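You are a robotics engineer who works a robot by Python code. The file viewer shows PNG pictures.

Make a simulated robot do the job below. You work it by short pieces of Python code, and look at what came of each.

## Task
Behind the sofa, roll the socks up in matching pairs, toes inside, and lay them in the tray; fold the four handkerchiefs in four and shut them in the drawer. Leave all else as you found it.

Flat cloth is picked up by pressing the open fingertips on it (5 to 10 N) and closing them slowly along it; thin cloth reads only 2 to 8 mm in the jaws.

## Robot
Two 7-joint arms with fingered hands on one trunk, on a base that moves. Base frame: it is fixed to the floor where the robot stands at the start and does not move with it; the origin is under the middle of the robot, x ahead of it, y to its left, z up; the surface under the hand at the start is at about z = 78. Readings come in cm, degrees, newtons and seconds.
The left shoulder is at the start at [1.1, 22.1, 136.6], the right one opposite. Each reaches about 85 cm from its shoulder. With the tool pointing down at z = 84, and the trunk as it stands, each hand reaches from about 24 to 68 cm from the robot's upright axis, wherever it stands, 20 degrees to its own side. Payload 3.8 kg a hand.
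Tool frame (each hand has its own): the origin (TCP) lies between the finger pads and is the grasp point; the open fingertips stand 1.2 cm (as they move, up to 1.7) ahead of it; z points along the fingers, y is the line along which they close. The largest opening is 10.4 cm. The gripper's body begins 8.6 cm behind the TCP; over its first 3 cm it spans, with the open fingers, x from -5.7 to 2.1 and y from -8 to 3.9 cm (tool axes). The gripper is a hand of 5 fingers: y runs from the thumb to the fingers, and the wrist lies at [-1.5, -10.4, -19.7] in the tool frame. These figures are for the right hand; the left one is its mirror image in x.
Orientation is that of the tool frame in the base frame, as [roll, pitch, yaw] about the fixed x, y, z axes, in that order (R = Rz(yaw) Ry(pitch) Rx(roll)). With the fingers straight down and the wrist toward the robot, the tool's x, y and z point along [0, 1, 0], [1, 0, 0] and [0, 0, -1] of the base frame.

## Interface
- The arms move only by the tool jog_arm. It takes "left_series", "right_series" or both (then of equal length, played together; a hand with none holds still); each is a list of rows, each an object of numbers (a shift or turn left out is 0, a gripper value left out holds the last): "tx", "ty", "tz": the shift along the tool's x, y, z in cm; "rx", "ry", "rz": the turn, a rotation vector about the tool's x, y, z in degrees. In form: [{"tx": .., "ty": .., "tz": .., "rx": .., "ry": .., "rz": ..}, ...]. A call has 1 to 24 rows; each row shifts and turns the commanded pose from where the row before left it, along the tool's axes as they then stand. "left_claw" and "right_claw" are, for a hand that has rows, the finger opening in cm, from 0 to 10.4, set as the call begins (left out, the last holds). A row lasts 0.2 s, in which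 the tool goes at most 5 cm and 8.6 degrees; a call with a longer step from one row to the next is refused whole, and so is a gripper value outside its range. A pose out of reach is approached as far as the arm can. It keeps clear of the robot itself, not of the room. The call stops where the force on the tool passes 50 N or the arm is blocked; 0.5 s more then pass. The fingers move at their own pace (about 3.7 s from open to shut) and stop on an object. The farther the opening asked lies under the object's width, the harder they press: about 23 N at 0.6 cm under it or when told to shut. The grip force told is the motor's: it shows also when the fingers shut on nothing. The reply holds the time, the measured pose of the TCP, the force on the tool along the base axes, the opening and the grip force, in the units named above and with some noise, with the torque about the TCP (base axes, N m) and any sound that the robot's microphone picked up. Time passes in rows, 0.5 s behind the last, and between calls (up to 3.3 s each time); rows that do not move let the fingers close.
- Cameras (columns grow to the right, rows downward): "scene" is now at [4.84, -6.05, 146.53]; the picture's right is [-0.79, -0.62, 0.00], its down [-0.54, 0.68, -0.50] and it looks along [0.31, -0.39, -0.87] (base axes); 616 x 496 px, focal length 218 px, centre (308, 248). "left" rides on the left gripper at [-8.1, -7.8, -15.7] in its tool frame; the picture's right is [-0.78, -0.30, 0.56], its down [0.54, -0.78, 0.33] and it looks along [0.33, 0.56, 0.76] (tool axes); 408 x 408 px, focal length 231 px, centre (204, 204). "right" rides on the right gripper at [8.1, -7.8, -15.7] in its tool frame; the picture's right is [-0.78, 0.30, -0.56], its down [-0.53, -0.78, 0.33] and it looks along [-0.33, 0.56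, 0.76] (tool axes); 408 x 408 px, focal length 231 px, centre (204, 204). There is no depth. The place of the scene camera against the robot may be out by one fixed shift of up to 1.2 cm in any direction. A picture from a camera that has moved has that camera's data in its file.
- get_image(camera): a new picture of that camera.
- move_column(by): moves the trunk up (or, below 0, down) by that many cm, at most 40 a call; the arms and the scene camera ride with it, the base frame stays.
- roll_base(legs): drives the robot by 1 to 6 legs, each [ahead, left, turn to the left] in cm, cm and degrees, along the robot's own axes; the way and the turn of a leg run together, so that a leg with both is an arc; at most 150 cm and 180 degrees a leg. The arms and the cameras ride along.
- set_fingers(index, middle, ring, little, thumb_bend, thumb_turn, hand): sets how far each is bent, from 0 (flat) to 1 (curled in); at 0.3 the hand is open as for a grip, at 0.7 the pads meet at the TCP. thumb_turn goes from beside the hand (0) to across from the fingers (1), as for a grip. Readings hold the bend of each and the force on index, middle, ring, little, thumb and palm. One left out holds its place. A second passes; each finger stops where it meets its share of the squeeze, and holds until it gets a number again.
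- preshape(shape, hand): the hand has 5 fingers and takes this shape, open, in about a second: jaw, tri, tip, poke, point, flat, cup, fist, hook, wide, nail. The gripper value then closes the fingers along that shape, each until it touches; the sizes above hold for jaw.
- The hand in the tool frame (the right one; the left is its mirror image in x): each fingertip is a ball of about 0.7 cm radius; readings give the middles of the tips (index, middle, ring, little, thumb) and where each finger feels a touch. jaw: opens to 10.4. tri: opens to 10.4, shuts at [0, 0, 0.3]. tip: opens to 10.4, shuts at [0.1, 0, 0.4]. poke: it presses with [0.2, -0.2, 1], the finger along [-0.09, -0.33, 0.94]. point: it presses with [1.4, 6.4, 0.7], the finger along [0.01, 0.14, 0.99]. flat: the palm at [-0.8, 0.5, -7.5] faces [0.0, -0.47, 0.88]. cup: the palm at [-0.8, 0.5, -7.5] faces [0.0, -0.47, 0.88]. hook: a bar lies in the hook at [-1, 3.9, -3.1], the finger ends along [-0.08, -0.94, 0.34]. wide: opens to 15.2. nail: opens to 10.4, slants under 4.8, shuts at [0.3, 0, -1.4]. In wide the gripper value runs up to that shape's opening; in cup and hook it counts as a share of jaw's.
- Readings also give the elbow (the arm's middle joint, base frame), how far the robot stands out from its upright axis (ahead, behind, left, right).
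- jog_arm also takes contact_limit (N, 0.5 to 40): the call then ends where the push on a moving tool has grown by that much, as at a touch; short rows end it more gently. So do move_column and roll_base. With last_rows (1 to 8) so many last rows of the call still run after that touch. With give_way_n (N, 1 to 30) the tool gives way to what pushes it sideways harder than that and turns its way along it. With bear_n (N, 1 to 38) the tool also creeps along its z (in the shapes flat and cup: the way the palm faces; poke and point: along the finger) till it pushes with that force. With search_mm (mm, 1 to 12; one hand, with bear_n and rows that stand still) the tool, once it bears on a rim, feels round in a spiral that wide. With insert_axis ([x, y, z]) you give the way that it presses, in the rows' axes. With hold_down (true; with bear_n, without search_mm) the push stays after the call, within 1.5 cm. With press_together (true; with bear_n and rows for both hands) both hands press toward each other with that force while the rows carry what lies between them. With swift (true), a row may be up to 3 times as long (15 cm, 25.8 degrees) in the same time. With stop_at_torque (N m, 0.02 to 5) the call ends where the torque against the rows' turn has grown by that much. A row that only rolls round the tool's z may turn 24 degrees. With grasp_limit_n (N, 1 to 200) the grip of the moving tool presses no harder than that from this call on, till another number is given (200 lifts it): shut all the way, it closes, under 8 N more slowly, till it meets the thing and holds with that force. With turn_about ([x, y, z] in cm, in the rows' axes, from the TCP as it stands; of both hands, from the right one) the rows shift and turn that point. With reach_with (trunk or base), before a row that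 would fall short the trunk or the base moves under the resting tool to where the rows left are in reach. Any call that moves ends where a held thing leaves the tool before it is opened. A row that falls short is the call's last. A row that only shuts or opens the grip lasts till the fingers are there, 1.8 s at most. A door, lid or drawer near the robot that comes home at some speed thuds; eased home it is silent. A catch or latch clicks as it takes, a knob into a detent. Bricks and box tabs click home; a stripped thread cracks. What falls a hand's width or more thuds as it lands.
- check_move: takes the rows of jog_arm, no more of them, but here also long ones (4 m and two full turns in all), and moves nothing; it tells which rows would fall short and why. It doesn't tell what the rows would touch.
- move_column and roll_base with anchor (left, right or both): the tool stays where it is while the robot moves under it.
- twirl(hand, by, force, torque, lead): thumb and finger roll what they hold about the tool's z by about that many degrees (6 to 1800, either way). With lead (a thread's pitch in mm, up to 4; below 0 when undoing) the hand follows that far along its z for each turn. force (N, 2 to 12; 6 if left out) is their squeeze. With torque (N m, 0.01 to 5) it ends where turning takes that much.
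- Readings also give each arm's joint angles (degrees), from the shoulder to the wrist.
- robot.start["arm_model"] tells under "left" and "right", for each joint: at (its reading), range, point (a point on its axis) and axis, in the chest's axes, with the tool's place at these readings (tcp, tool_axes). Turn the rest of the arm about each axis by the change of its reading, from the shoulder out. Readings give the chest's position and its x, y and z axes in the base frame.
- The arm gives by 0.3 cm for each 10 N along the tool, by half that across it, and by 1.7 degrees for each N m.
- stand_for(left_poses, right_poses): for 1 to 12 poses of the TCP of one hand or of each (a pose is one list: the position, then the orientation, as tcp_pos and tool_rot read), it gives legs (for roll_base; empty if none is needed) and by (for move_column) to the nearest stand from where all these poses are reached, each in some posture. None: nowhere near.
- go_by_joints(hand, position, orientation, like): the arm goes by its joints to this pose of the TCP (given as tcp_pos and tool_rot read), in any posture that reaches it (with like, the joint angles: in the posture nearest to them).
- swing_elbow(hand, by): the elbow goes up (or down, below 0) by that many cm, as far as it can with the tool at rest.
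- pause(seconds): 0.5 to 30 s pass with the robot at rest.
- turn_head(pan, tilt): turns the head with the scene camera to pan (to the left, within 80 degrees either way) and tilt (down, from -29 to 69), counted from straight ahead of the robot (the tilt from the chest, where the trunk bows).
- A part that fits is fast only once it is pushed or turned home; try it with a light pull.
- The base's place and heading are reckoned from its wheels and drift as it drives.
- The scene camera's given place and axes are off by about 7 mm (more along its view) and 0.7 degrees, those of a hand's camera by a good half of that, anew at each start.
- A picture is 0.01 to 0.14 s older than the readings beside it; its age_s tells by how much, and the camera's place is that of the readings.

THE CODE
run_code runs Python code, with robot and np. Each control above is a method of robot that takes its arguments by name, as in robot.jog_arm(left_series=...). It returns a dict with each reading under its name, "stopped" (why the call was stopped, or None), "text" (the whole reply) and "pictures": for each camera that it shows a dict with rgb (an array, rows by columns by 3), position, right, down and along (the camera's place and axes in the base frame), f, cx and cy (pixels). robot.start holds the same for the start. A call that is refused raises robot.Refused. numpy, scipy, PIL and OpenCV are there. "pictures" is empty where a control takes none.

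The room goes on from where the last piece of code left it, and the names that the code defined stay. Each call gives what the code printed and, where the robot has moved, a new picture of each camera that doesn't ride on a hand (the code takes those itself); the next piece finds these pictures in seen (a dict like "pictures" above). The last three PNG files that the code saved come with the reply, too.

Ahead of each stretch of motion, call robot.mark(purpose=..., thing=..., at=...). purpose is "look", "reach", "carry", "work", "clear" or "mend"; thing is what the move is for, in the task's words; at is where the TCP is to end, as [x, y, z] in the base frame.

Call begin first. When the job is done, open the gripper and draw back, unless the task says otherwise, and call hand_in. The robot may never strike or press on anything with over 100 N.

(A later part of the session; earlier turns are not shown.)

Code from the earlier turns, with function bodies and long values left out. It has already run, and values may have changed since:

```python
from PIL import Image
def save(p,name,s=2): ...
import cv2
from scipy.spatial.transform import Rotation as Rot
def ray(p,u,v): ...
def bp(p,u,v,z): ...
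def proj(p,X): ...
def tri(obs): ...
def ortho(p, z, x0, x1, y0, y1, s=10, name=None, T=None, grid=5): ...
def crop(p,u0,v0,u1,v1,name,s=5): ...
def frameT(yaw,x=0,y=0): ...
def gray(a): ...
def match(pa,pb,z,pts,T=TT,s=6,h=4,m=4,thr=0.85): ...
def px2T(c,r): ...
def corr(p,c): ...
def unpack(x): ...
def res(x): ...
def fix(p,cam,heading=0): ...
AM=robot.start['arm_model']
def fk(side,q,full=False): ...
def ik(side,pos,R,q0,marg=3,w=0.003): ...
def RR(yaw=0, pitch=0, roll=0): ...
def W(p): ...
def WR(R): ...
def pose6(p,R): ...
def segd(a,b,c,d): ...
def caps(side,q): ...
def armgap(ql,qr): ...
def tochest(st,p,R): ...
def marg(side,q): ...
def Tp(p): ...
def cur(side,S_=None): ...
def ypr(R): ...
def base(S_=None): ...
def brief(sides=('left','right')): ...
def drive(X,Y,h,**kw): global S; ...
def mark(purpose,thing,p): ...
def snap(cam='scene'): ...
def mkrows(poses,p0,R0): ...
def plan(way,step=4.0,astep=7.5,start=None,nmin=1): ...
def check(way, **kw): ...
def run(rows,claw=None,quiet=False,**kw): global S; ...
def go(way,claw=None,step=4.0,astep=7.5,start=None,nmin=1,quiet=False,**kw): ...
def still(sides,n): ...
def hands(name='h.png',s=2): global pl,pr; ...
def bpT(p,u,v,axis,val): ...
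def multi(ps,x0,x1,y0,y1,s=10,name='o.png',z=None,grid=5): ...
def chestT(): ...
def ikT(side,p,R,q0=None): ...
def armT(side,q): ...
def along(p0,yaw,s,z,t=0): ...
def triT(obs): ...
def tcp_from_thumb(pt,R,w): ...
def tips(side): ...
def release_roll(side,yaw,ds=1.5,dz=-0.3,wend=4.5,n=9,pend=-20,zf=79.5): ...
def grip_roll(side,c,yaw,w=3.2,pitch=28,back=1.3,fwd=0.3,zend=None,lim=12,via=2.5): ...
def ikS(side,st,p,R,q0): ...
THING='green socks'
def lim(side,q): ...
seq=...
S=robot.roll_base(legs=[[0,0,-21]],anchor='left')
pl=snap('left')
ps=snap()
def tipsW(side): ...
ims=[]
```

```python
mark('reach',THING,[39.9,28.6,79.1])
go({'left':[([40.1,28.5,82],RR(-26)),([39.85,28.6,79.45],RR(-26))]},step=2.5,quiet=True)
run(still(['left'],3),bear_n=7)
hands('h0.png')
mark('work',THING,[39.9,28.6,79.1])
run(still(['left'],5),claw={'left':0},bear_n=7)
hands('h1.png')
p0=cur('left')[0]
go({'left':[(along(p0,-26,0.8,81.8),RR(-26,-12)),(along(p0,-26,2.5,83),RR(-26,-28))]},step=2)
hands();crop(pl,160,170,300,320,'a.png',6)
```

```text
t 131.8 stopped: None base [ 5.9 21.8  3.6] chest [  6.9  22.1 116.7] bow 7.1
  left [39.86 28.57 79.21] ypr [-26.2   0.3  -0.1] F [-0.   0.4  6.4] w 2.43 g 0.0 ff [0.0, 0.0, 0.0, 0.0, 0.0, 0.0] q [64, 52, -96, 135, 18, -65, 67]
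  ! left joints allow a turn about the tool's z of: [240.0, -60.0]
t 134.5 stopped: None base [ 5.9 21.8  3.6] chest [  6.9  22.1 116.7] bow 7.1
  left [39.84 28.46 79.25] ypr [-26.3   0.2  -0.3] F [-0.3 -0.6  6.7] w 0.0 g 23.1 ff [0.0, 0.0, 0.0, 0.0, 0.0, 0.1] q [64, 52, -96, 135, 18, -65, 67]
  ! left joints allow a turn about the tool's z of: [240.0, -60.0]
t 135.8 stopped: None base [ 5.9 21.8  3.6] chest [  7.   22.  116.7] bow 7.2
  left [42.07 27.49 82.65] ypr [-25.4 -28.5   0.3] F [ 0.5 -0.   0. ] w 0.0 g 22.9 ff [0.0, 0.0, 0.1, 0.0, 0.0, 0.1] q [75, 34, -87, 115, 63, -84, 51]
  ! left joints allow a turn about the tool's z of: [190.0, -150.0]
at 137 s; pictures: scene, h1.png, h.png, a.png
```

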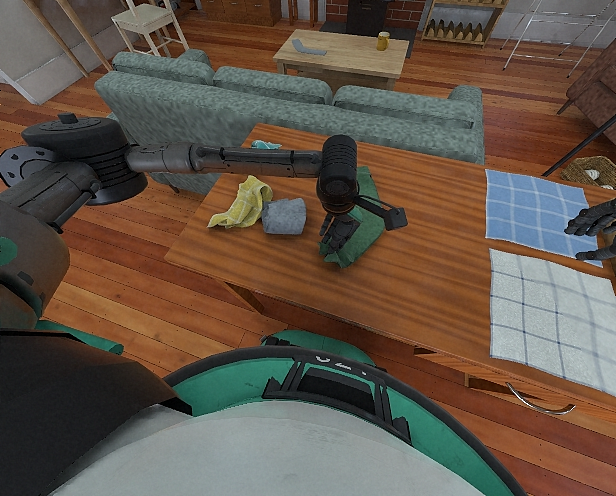

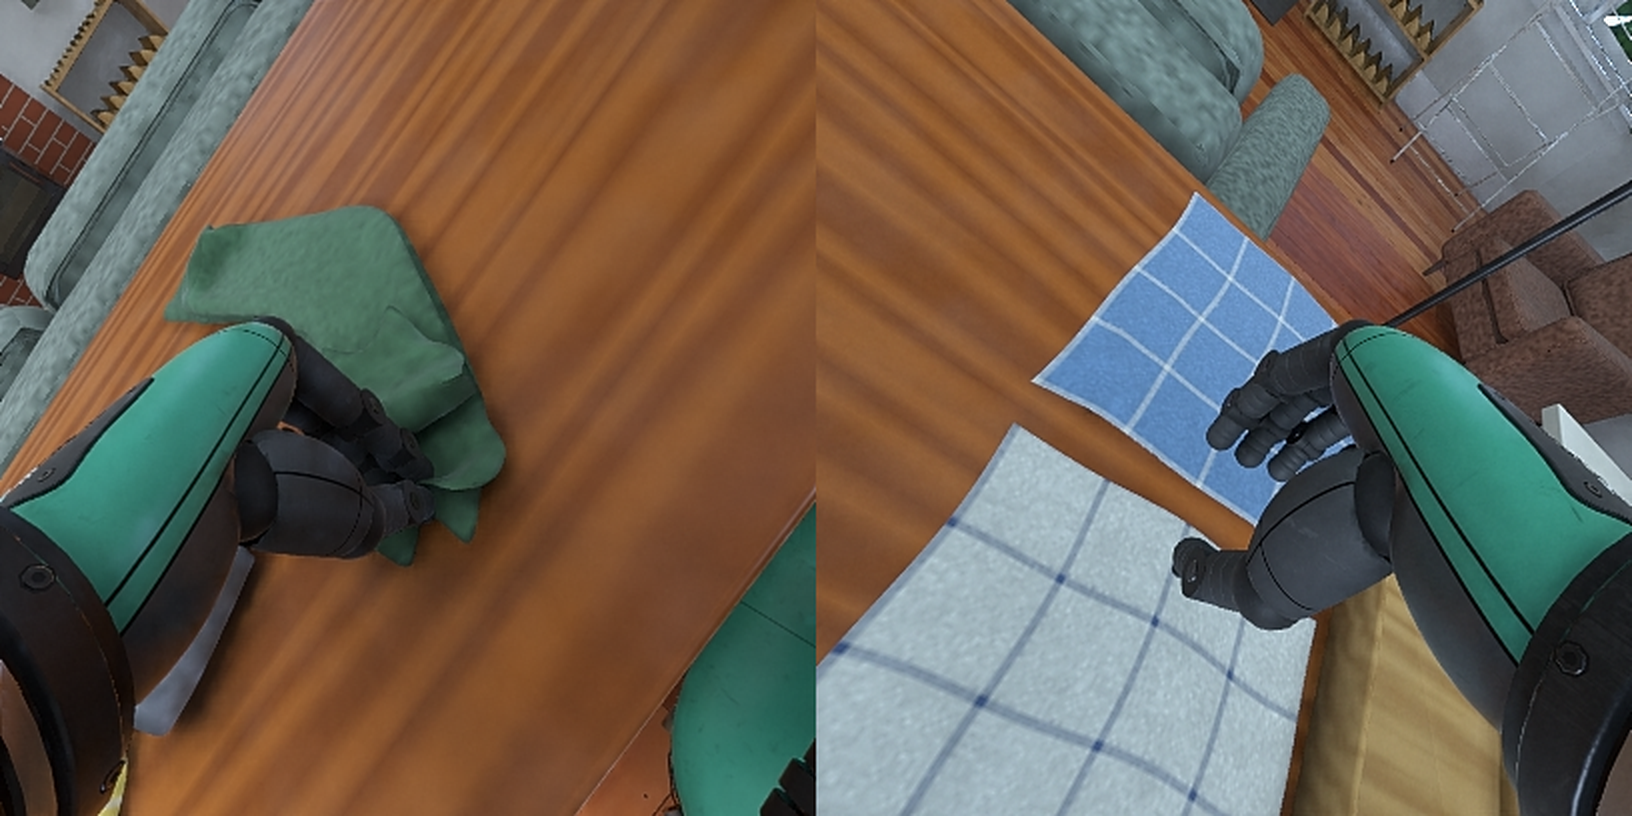

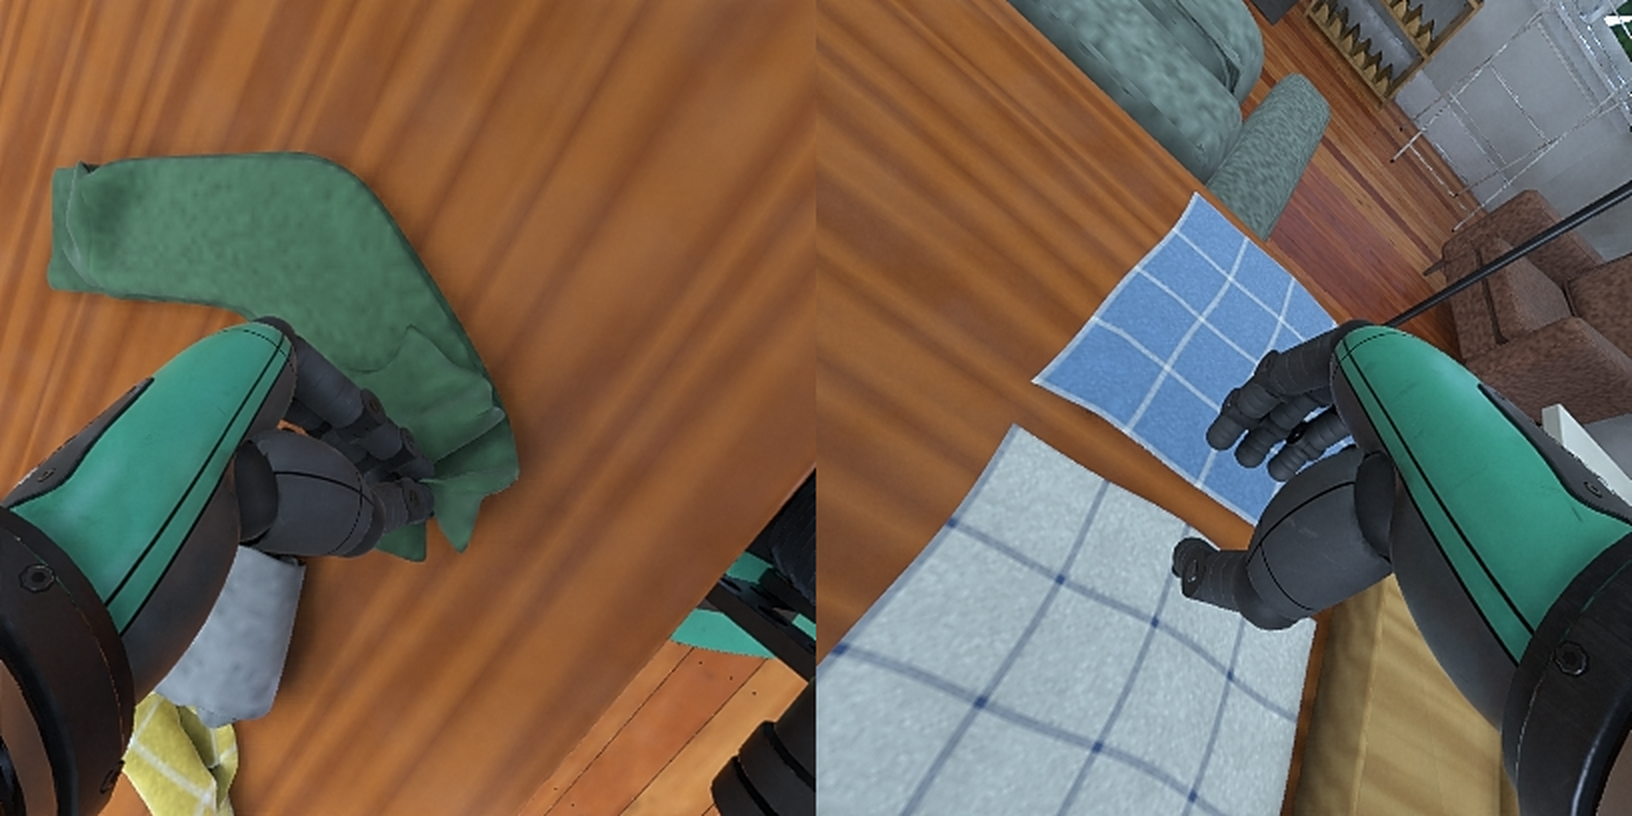

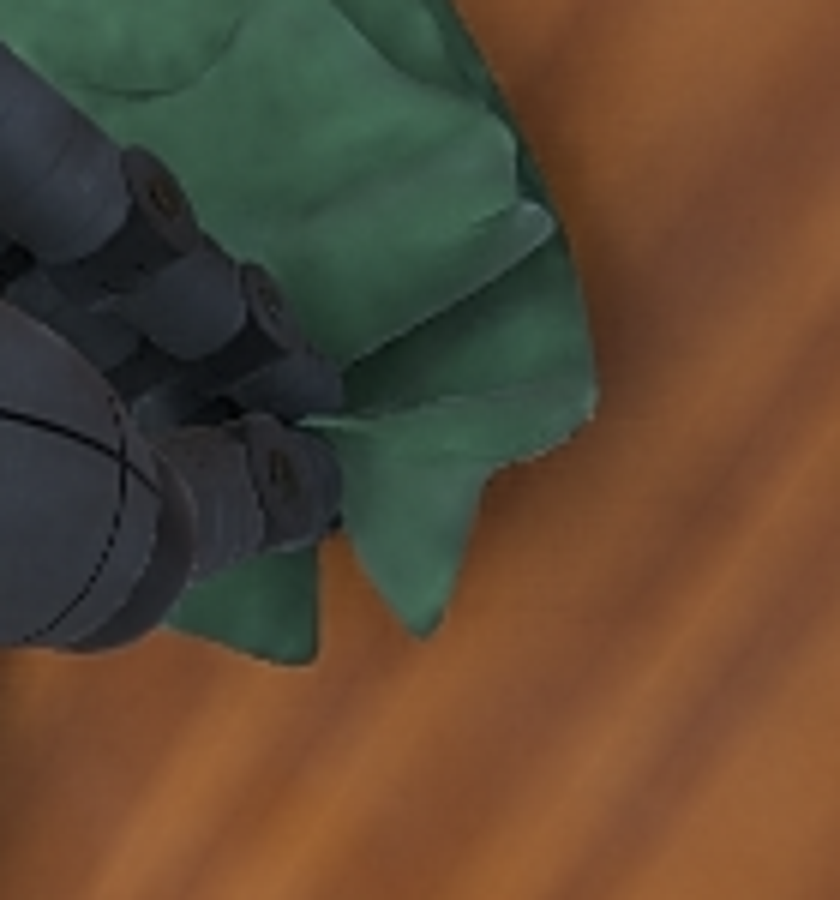

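```python
way={'left':[(along(p0,-26,5,83),RR(-26,-44)),(along(p0,-26,7.0,82.0),RR(-26,-52))]}
mark('work',THING,way['left'][-1][0])
go(way,step=2)
hands('h0.png')
p1=cur('left')[0]
mark('clear',THING,along(p1,-26,-3,85))
release_roll('left',-26,ds=1.0,dz=0.2,wend=2.6,n=6,pend=-28,zf=80.8)
go({'left':[(along(p1,-26,2,84.5),RR(-26,-16)),(along(p1,-26,-2.5,85.5),RR(-26,8))]},step=2.5,claw={'left':2.8})
hands();crop(pl,160,170,300,320,'a.png',6);ps=snap();multi([pl,ps],34,58,14,38,s=28,z=78.8)
```

```text
t 139.5 stopped: None base [ 5.9 21.8  3.6] chest [  7.   22.1 116.7] bow 7.1
  left [46.08 25.42 82.03] ypr [-26.1 -51.7   0.3] F [ 0.5 -0.2  0.7] w 0.0 g 22.7 ff [0.0, 0.0, 0.1, 0.1, 0.1, 0.0] q [78, 13, -88, 78, 80, -96, 35]
  ! left joints allow a turn about the tool's z of: [80.0, -80.0]
t 141.2 stopped: None base [ 5.9 21.8  3.6] chest [  7.   22.1 116.6] bow 7.2
  left [48.18 24.37 81.9 ] ypr [-26.1 -23.3  -0.4] F [ 0.3 -0.1  0.4] w 2.75 g 0.1 ff [0.0, 0.1, 0.0, 0.0, 0.0, 0.0] q [77, 28, -88, 103, 61, -77, 48]
  ! left joints allow a turn about the tool's z of: [130.0, -130.0]
t 142.7 stopped: None base [ 5.9 21.8  3.6] chest [  7.   22.1 116.6] bow 7.2
  left [43.83 26.58 85.56] ypr [-26.1   7.9   0.4] F [ 0.3  0.2 -0.2] w 2.92 g 0.1 ff [0.1, 0.0, 0.0, 0.0, 0.0, 0.0] q [69, 50, -91, 137, 20, -67, 68]
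  ! left joints allow a turn about the tool's z of: [240.0, -100.0]
at 143 s; pictures: scene, h.png, a.png, o.png
```

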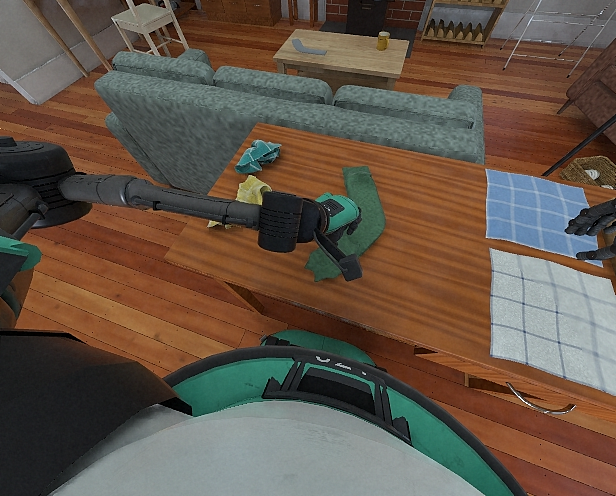

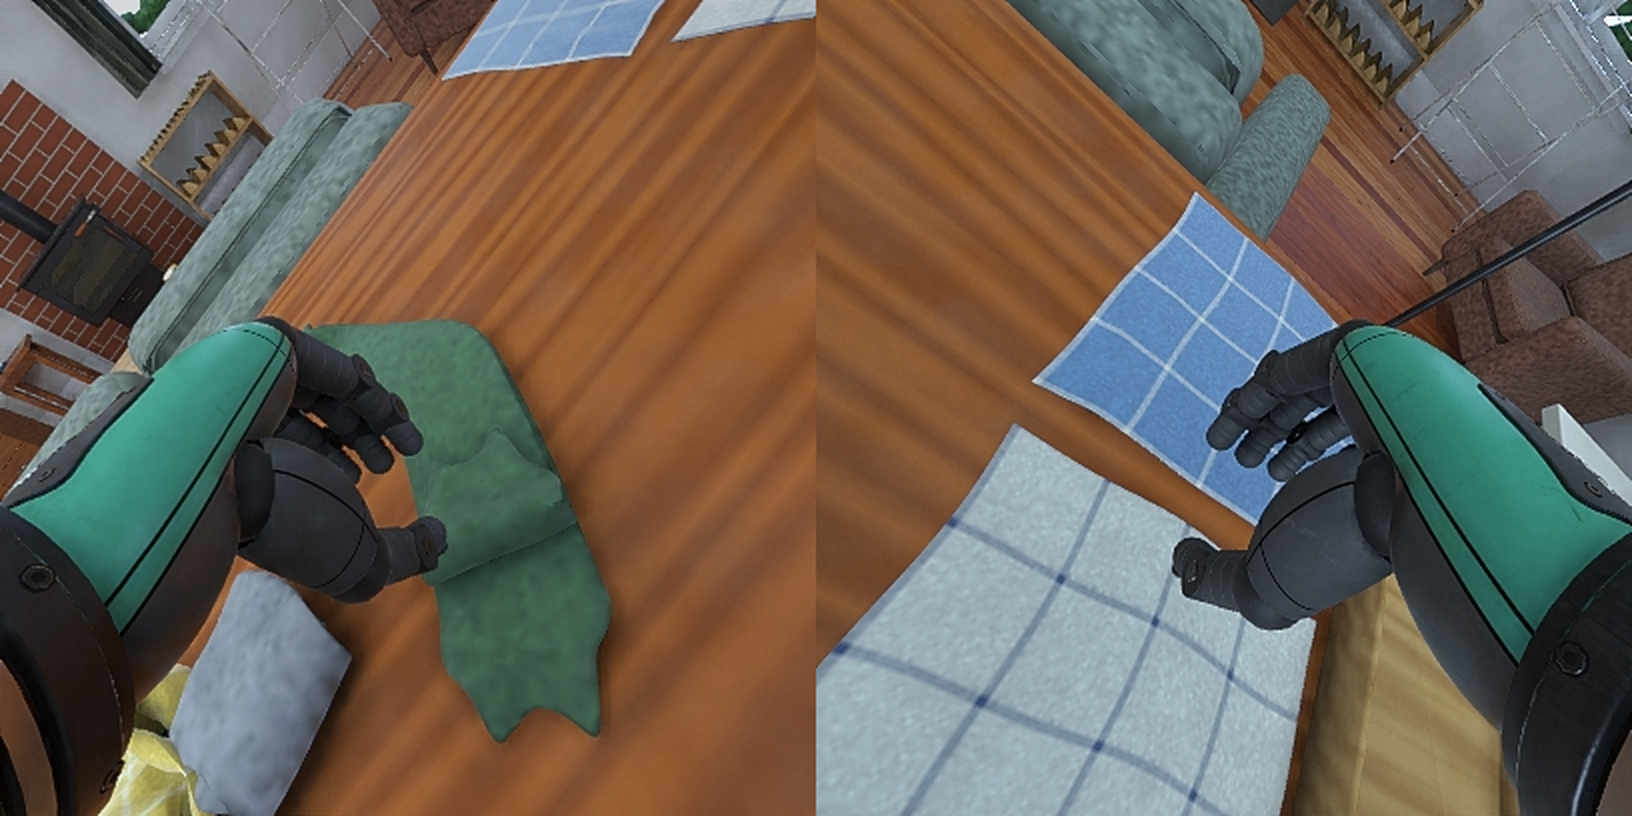

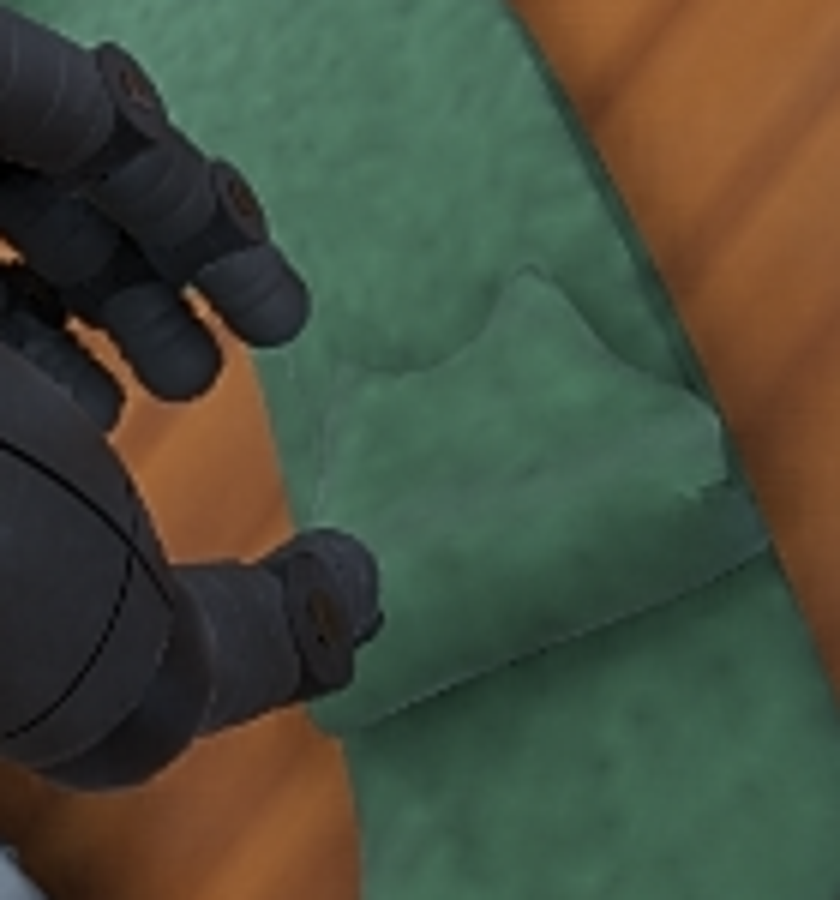

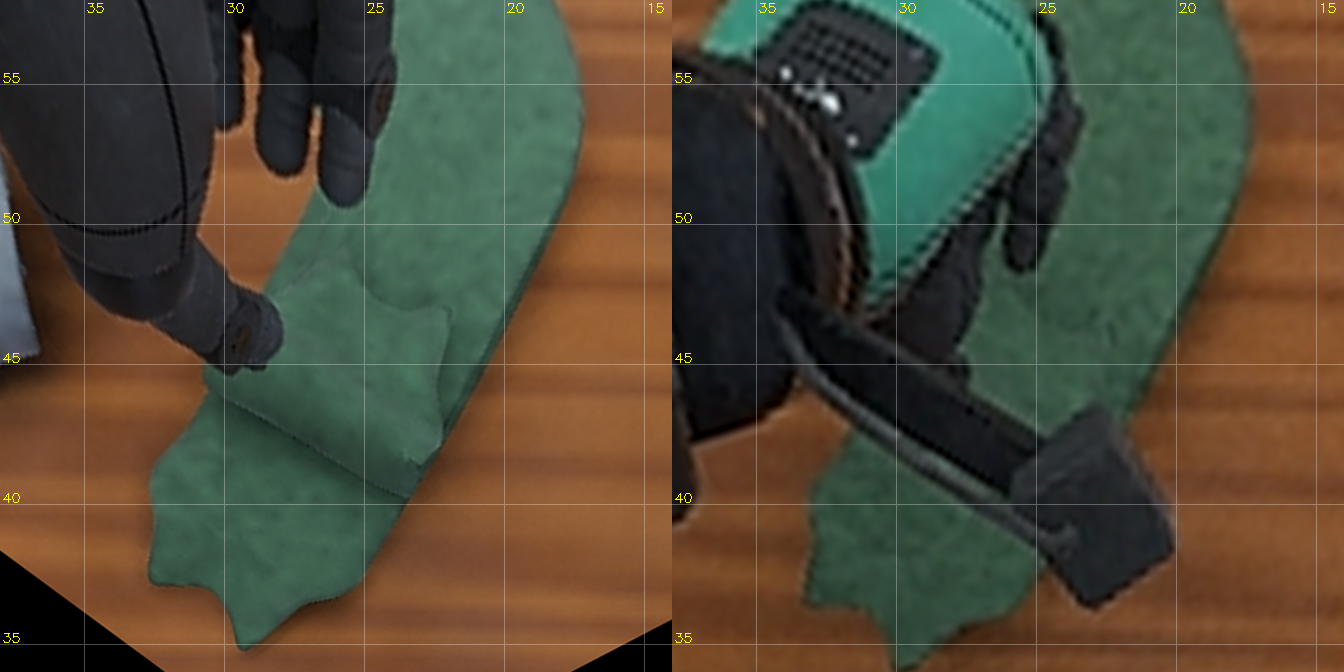

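```python
mark('mend',THING,[38.6,29.3,79.1])
go({'left':[([39.2,29,82.5],RR(-27,2)),([38.55,29.3,79.45],RR(-27))]},step=3,claw={'left':2.4},quiet=True)
run(still(['left'],3),bear_n=7,quiet=True)
hands('h0.png')
run(still(['left'],5),claw={'left':0},bear_n=7)
p0=cur('left')[0]
way={'left':[(along(p0,-27,1.2,82),RR(-27,-12)),(along(p0,-27,4.5,83.6),RR(-27,-32)),(along(p0,-27,8,83),RR(-27,-48)),(along(p0,-27,10.8,81.7),RR(-27,-55))]}
mark('work',THING,way['left'][-1][0])
go(way,step=2)
hands();crop(pl,160,170,300,320,'a.png',6)
```

```text
t 147.7 stopped: None base [ 5.9 21.8  3.6] chest [  6.9  22.1 116.7] bow 7.1
  left [38.51 29.16 79.22] ypr [-27.1  -0.   -0.3] F [-1.  -0.6  7.4] w 0.0 g 22.9 ff [0.0, 0.1, 0.1, 0.0, 0.0, 0.1] q [63, 54, -97, 138, 17, -64, 67]
  ! left joints allow a turn about the tool's z of: [240.0, -60.0]
t 150.0 stopped: None base [ 5.9 21.8  3.6] chest [  7.   22.1 116.6] bow 7.2
  left [48.12 24.36 81.44] ypr [-27.  -55.2  -0.2] F [ 0.1 -0.5  0.5] w 0.0 g 22.9 ff [0.0, 0.0, 0.0, 0.1, 0.0, 0.1] q [78, 6, -88, 64, 82, -98, 28]
  ! left joints allow a turn about the tool's z of: [60.0, -70.0]
at 150 s; pictures: scene, h0.png, h.png, a.png
```

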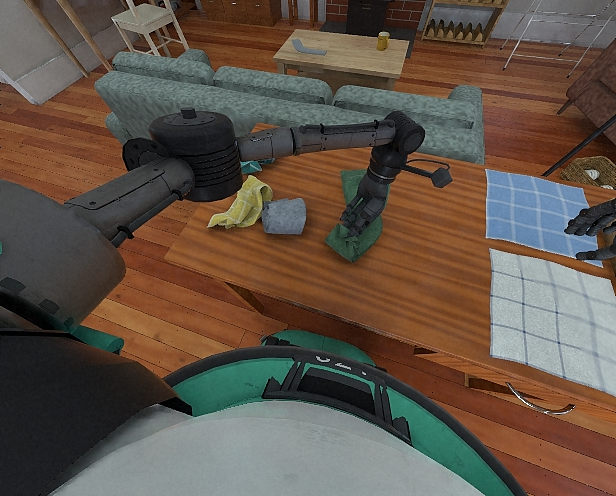

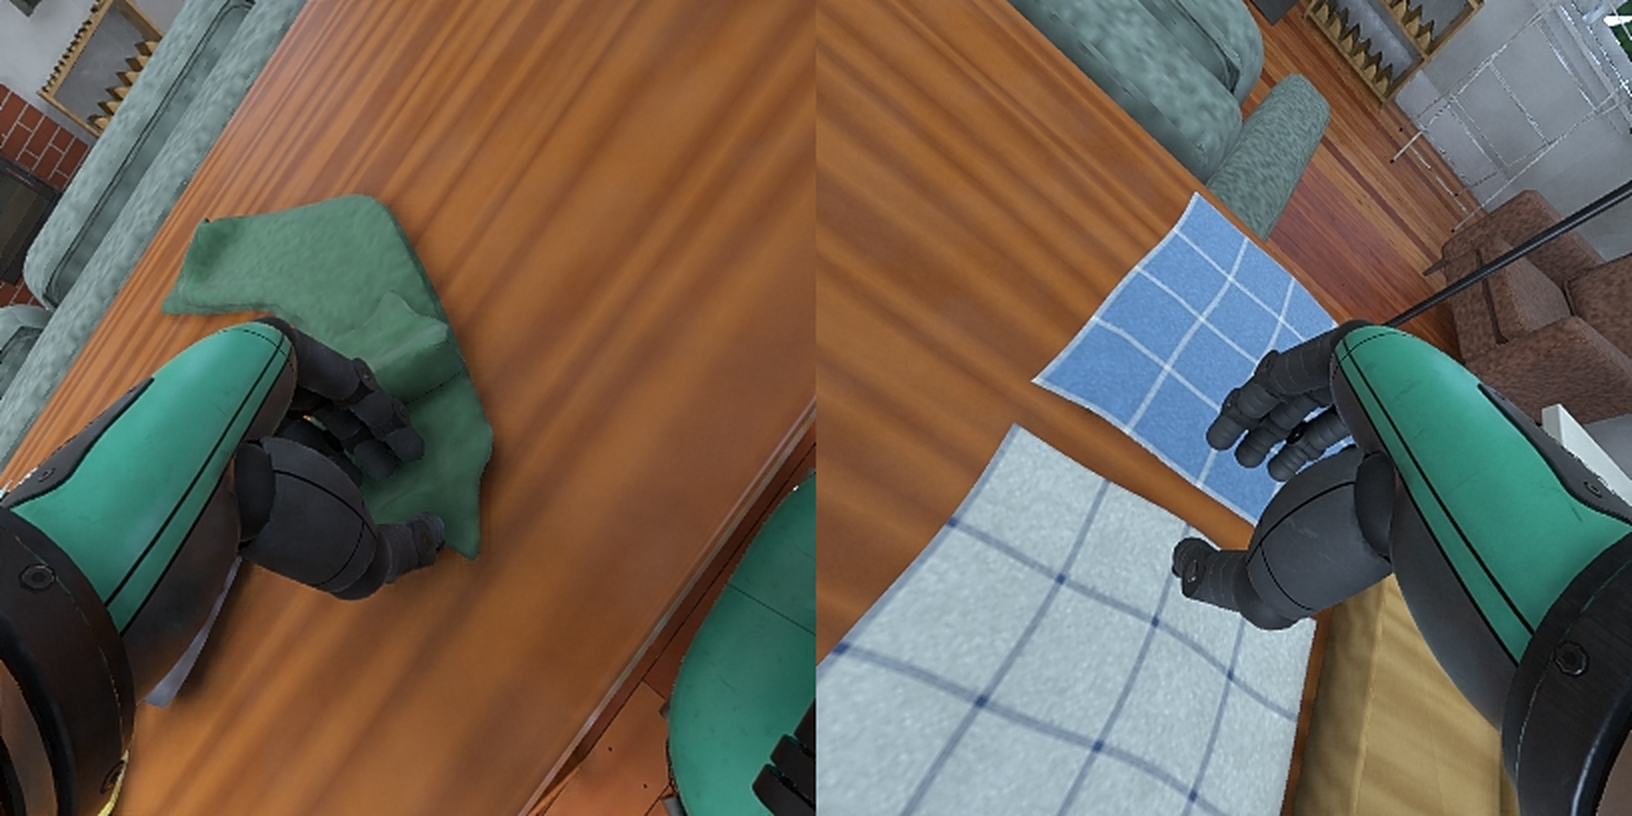

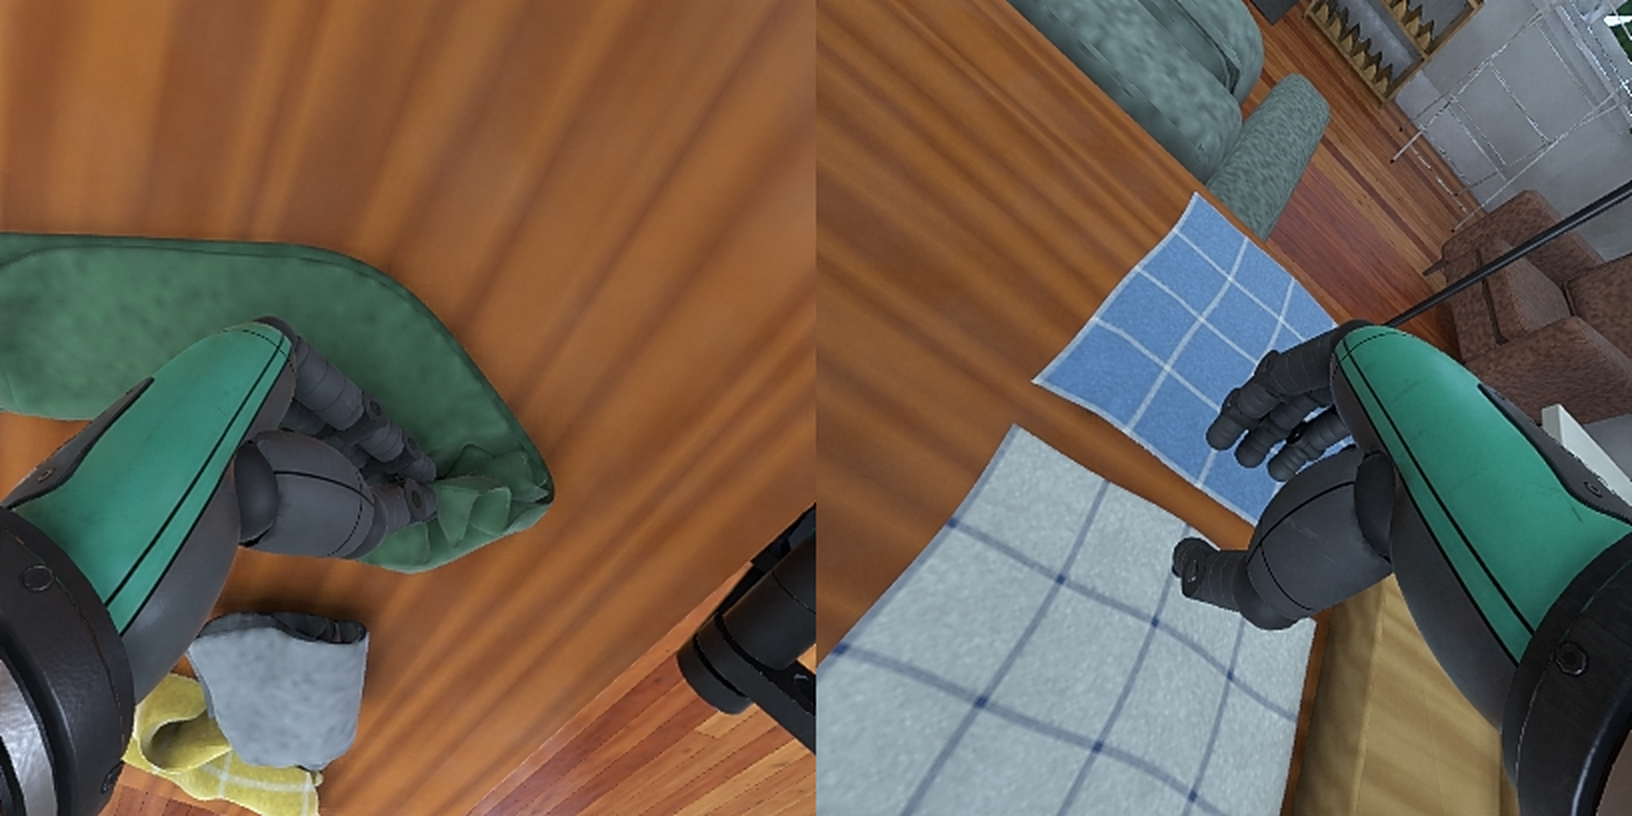

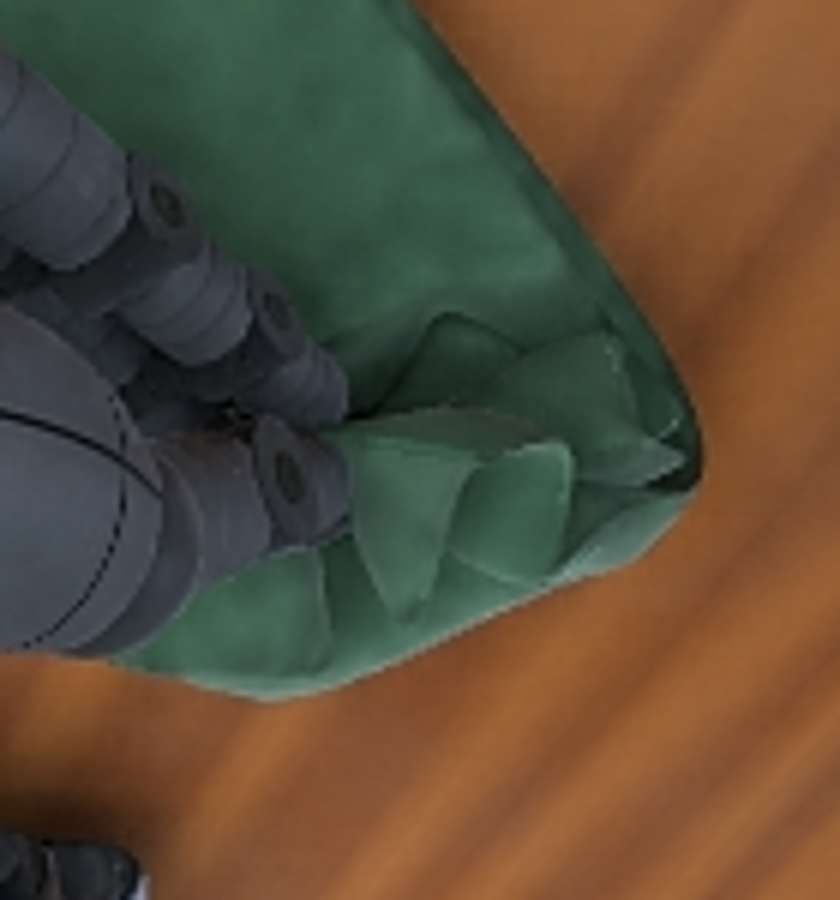

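```python
p1=cur('left')[0]
mark('clear',THING,along(p1,-27,-3,85))
release_roll('left',-27,ds=1.0,dz=0.1,wend=2.4,n=6,pend=-30,zf=80.4)
hands('h0.png')
go({'left':[(along(p1,-27,2.2,84.3),RR(-27,-18)),(along(p1,-27,-3,85.5),RR(-27,10))]},step=2.5,claw={'left':3.0})
hands();crop(pl,160,170,300,320,'a.png',6);ps=snap();multi([pl,ps],34,58,14,38,s=28,z=79.2)
```

```text
t 151.7 stopped: None base [ 5.9 21.8  3.6] chest [  7.   22.1 116.6] bow 7.2
  left [50.03 23.32 81.38] ypr [-26.9 -23.2   0.1] F [0.1 0.  0.3] w 2.48 g 0.1 ff [0.0, 0.0, 0.1, 0.1, 0.0, 0.1] q [78, 24, -89, 97, 62, -76, 45]
  ! left joints allow a turn about the tool's z of: [110.0, -120.0]
t 153.5 stopped: None base [ 5.9 21.8  3.6] chest [  7.   22.  116.6] bow 7.2
  left [45.52 25.61 85.53] ypr [-26.8  10.1   0. ] F [ 0.2 -0.2 -0.2] w 3.02 g 0.0 ff [0.1, 0.0, 0.0, 0.0, 0.0, 0.0] q [70, 48, -92, 134, 19, -64, 68]
  ! left joints allow a turn about the tool's z of: [230.0, -60.0]
at 154 s; pictures: scene, h.png, a.png, o.png
```

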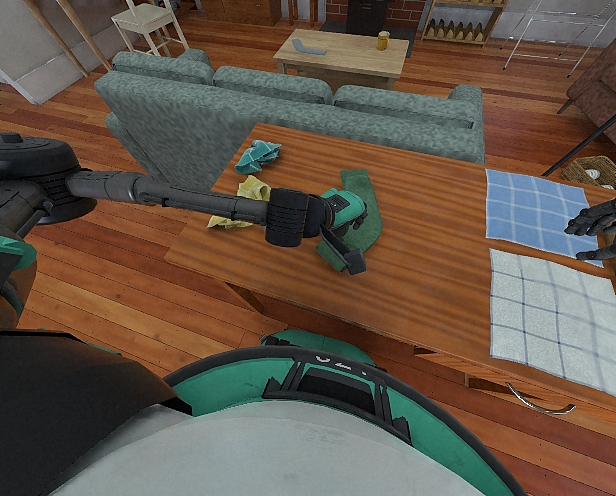

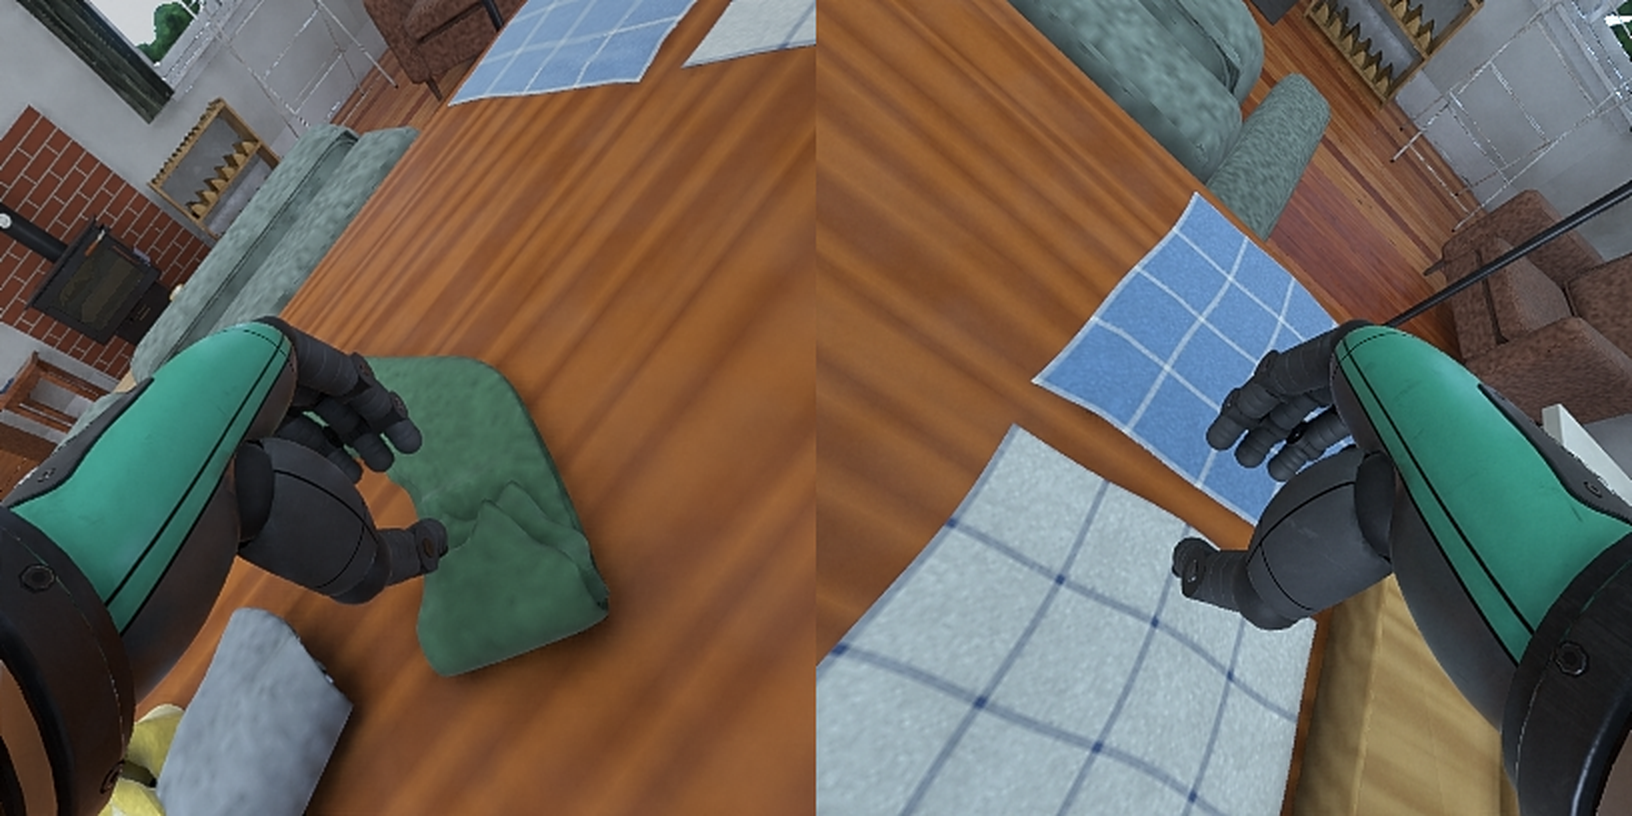

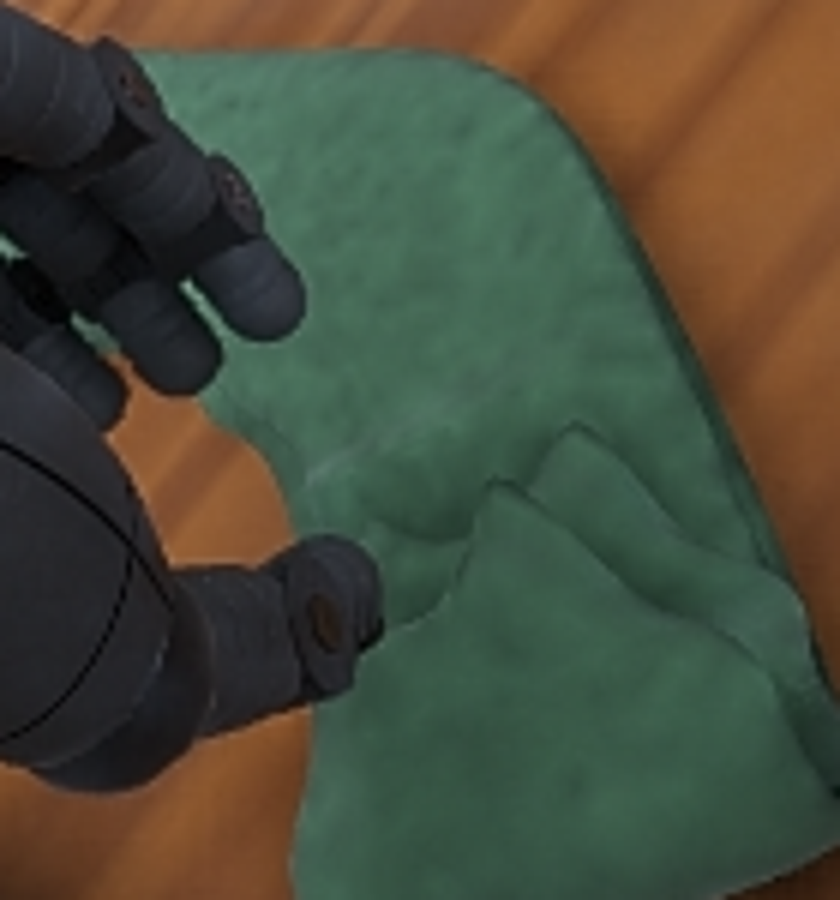

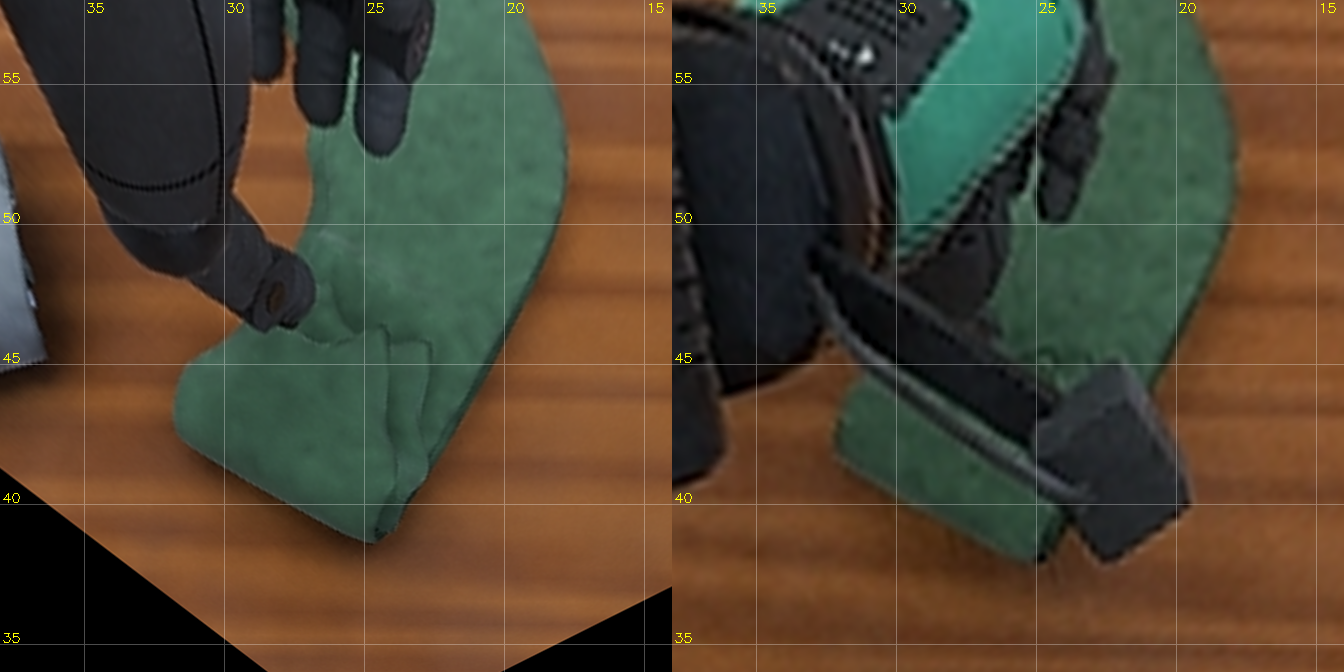

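```python
grip_roll('left',[40.4,27.8],-28,w=3.2,pitch=28,back=1.2,fwd=0.8,via=3)
hands('h1.png')
p0=cur('left')[0]
way={'left':[(along(p0,-28,0.4,82),RR(-28,6)),(along(p0,-28,2.6,83.9),RR(-28,-25))]}
mark('work',THING,along(p0,-28,7.5,81.8))
go(way,step=2)
hands();crop(pl,160,170,300,320,'a.png',6)
```

```text
t 156.8 stopped: None base [ 5.9 21.8  3.6] chest [  7.   22.1 116.7] bow 7.1
  left [41.88 27.12 79.76] ypr [-27.9  28.1  -0.2] F [ 0.2 -0.3  2.8] w 0.0 g 8.1 ff [0.0, 0.1, 0.0, 0.0, 0.5, 0.0] q [50, 57, -99, 134, -32, -52, 89]
  ! left joints allow a turn about the tool's z of: [310.0, -120.0]
t 160.0 stopped: None base [ 5.9 21.8  3.6] chest [  7.   22.1 116.7] bow 7.2
  left [44.18 25.91 83.79] ypr [-28.  -25.    0.7] F [ 0.4 -0.2  0.1] w 0.0 g 12.3 ff [0.0, 0.0, 0.0, 0.1, 0.0, 0.1] q [79, 32, -89, 112, 63, -81, 50]
  ! left joints allow a turn about the tool's z of: [170.0, -150.0]
at 160 s; pictures: scene, h1.png, h.png, a.png
```

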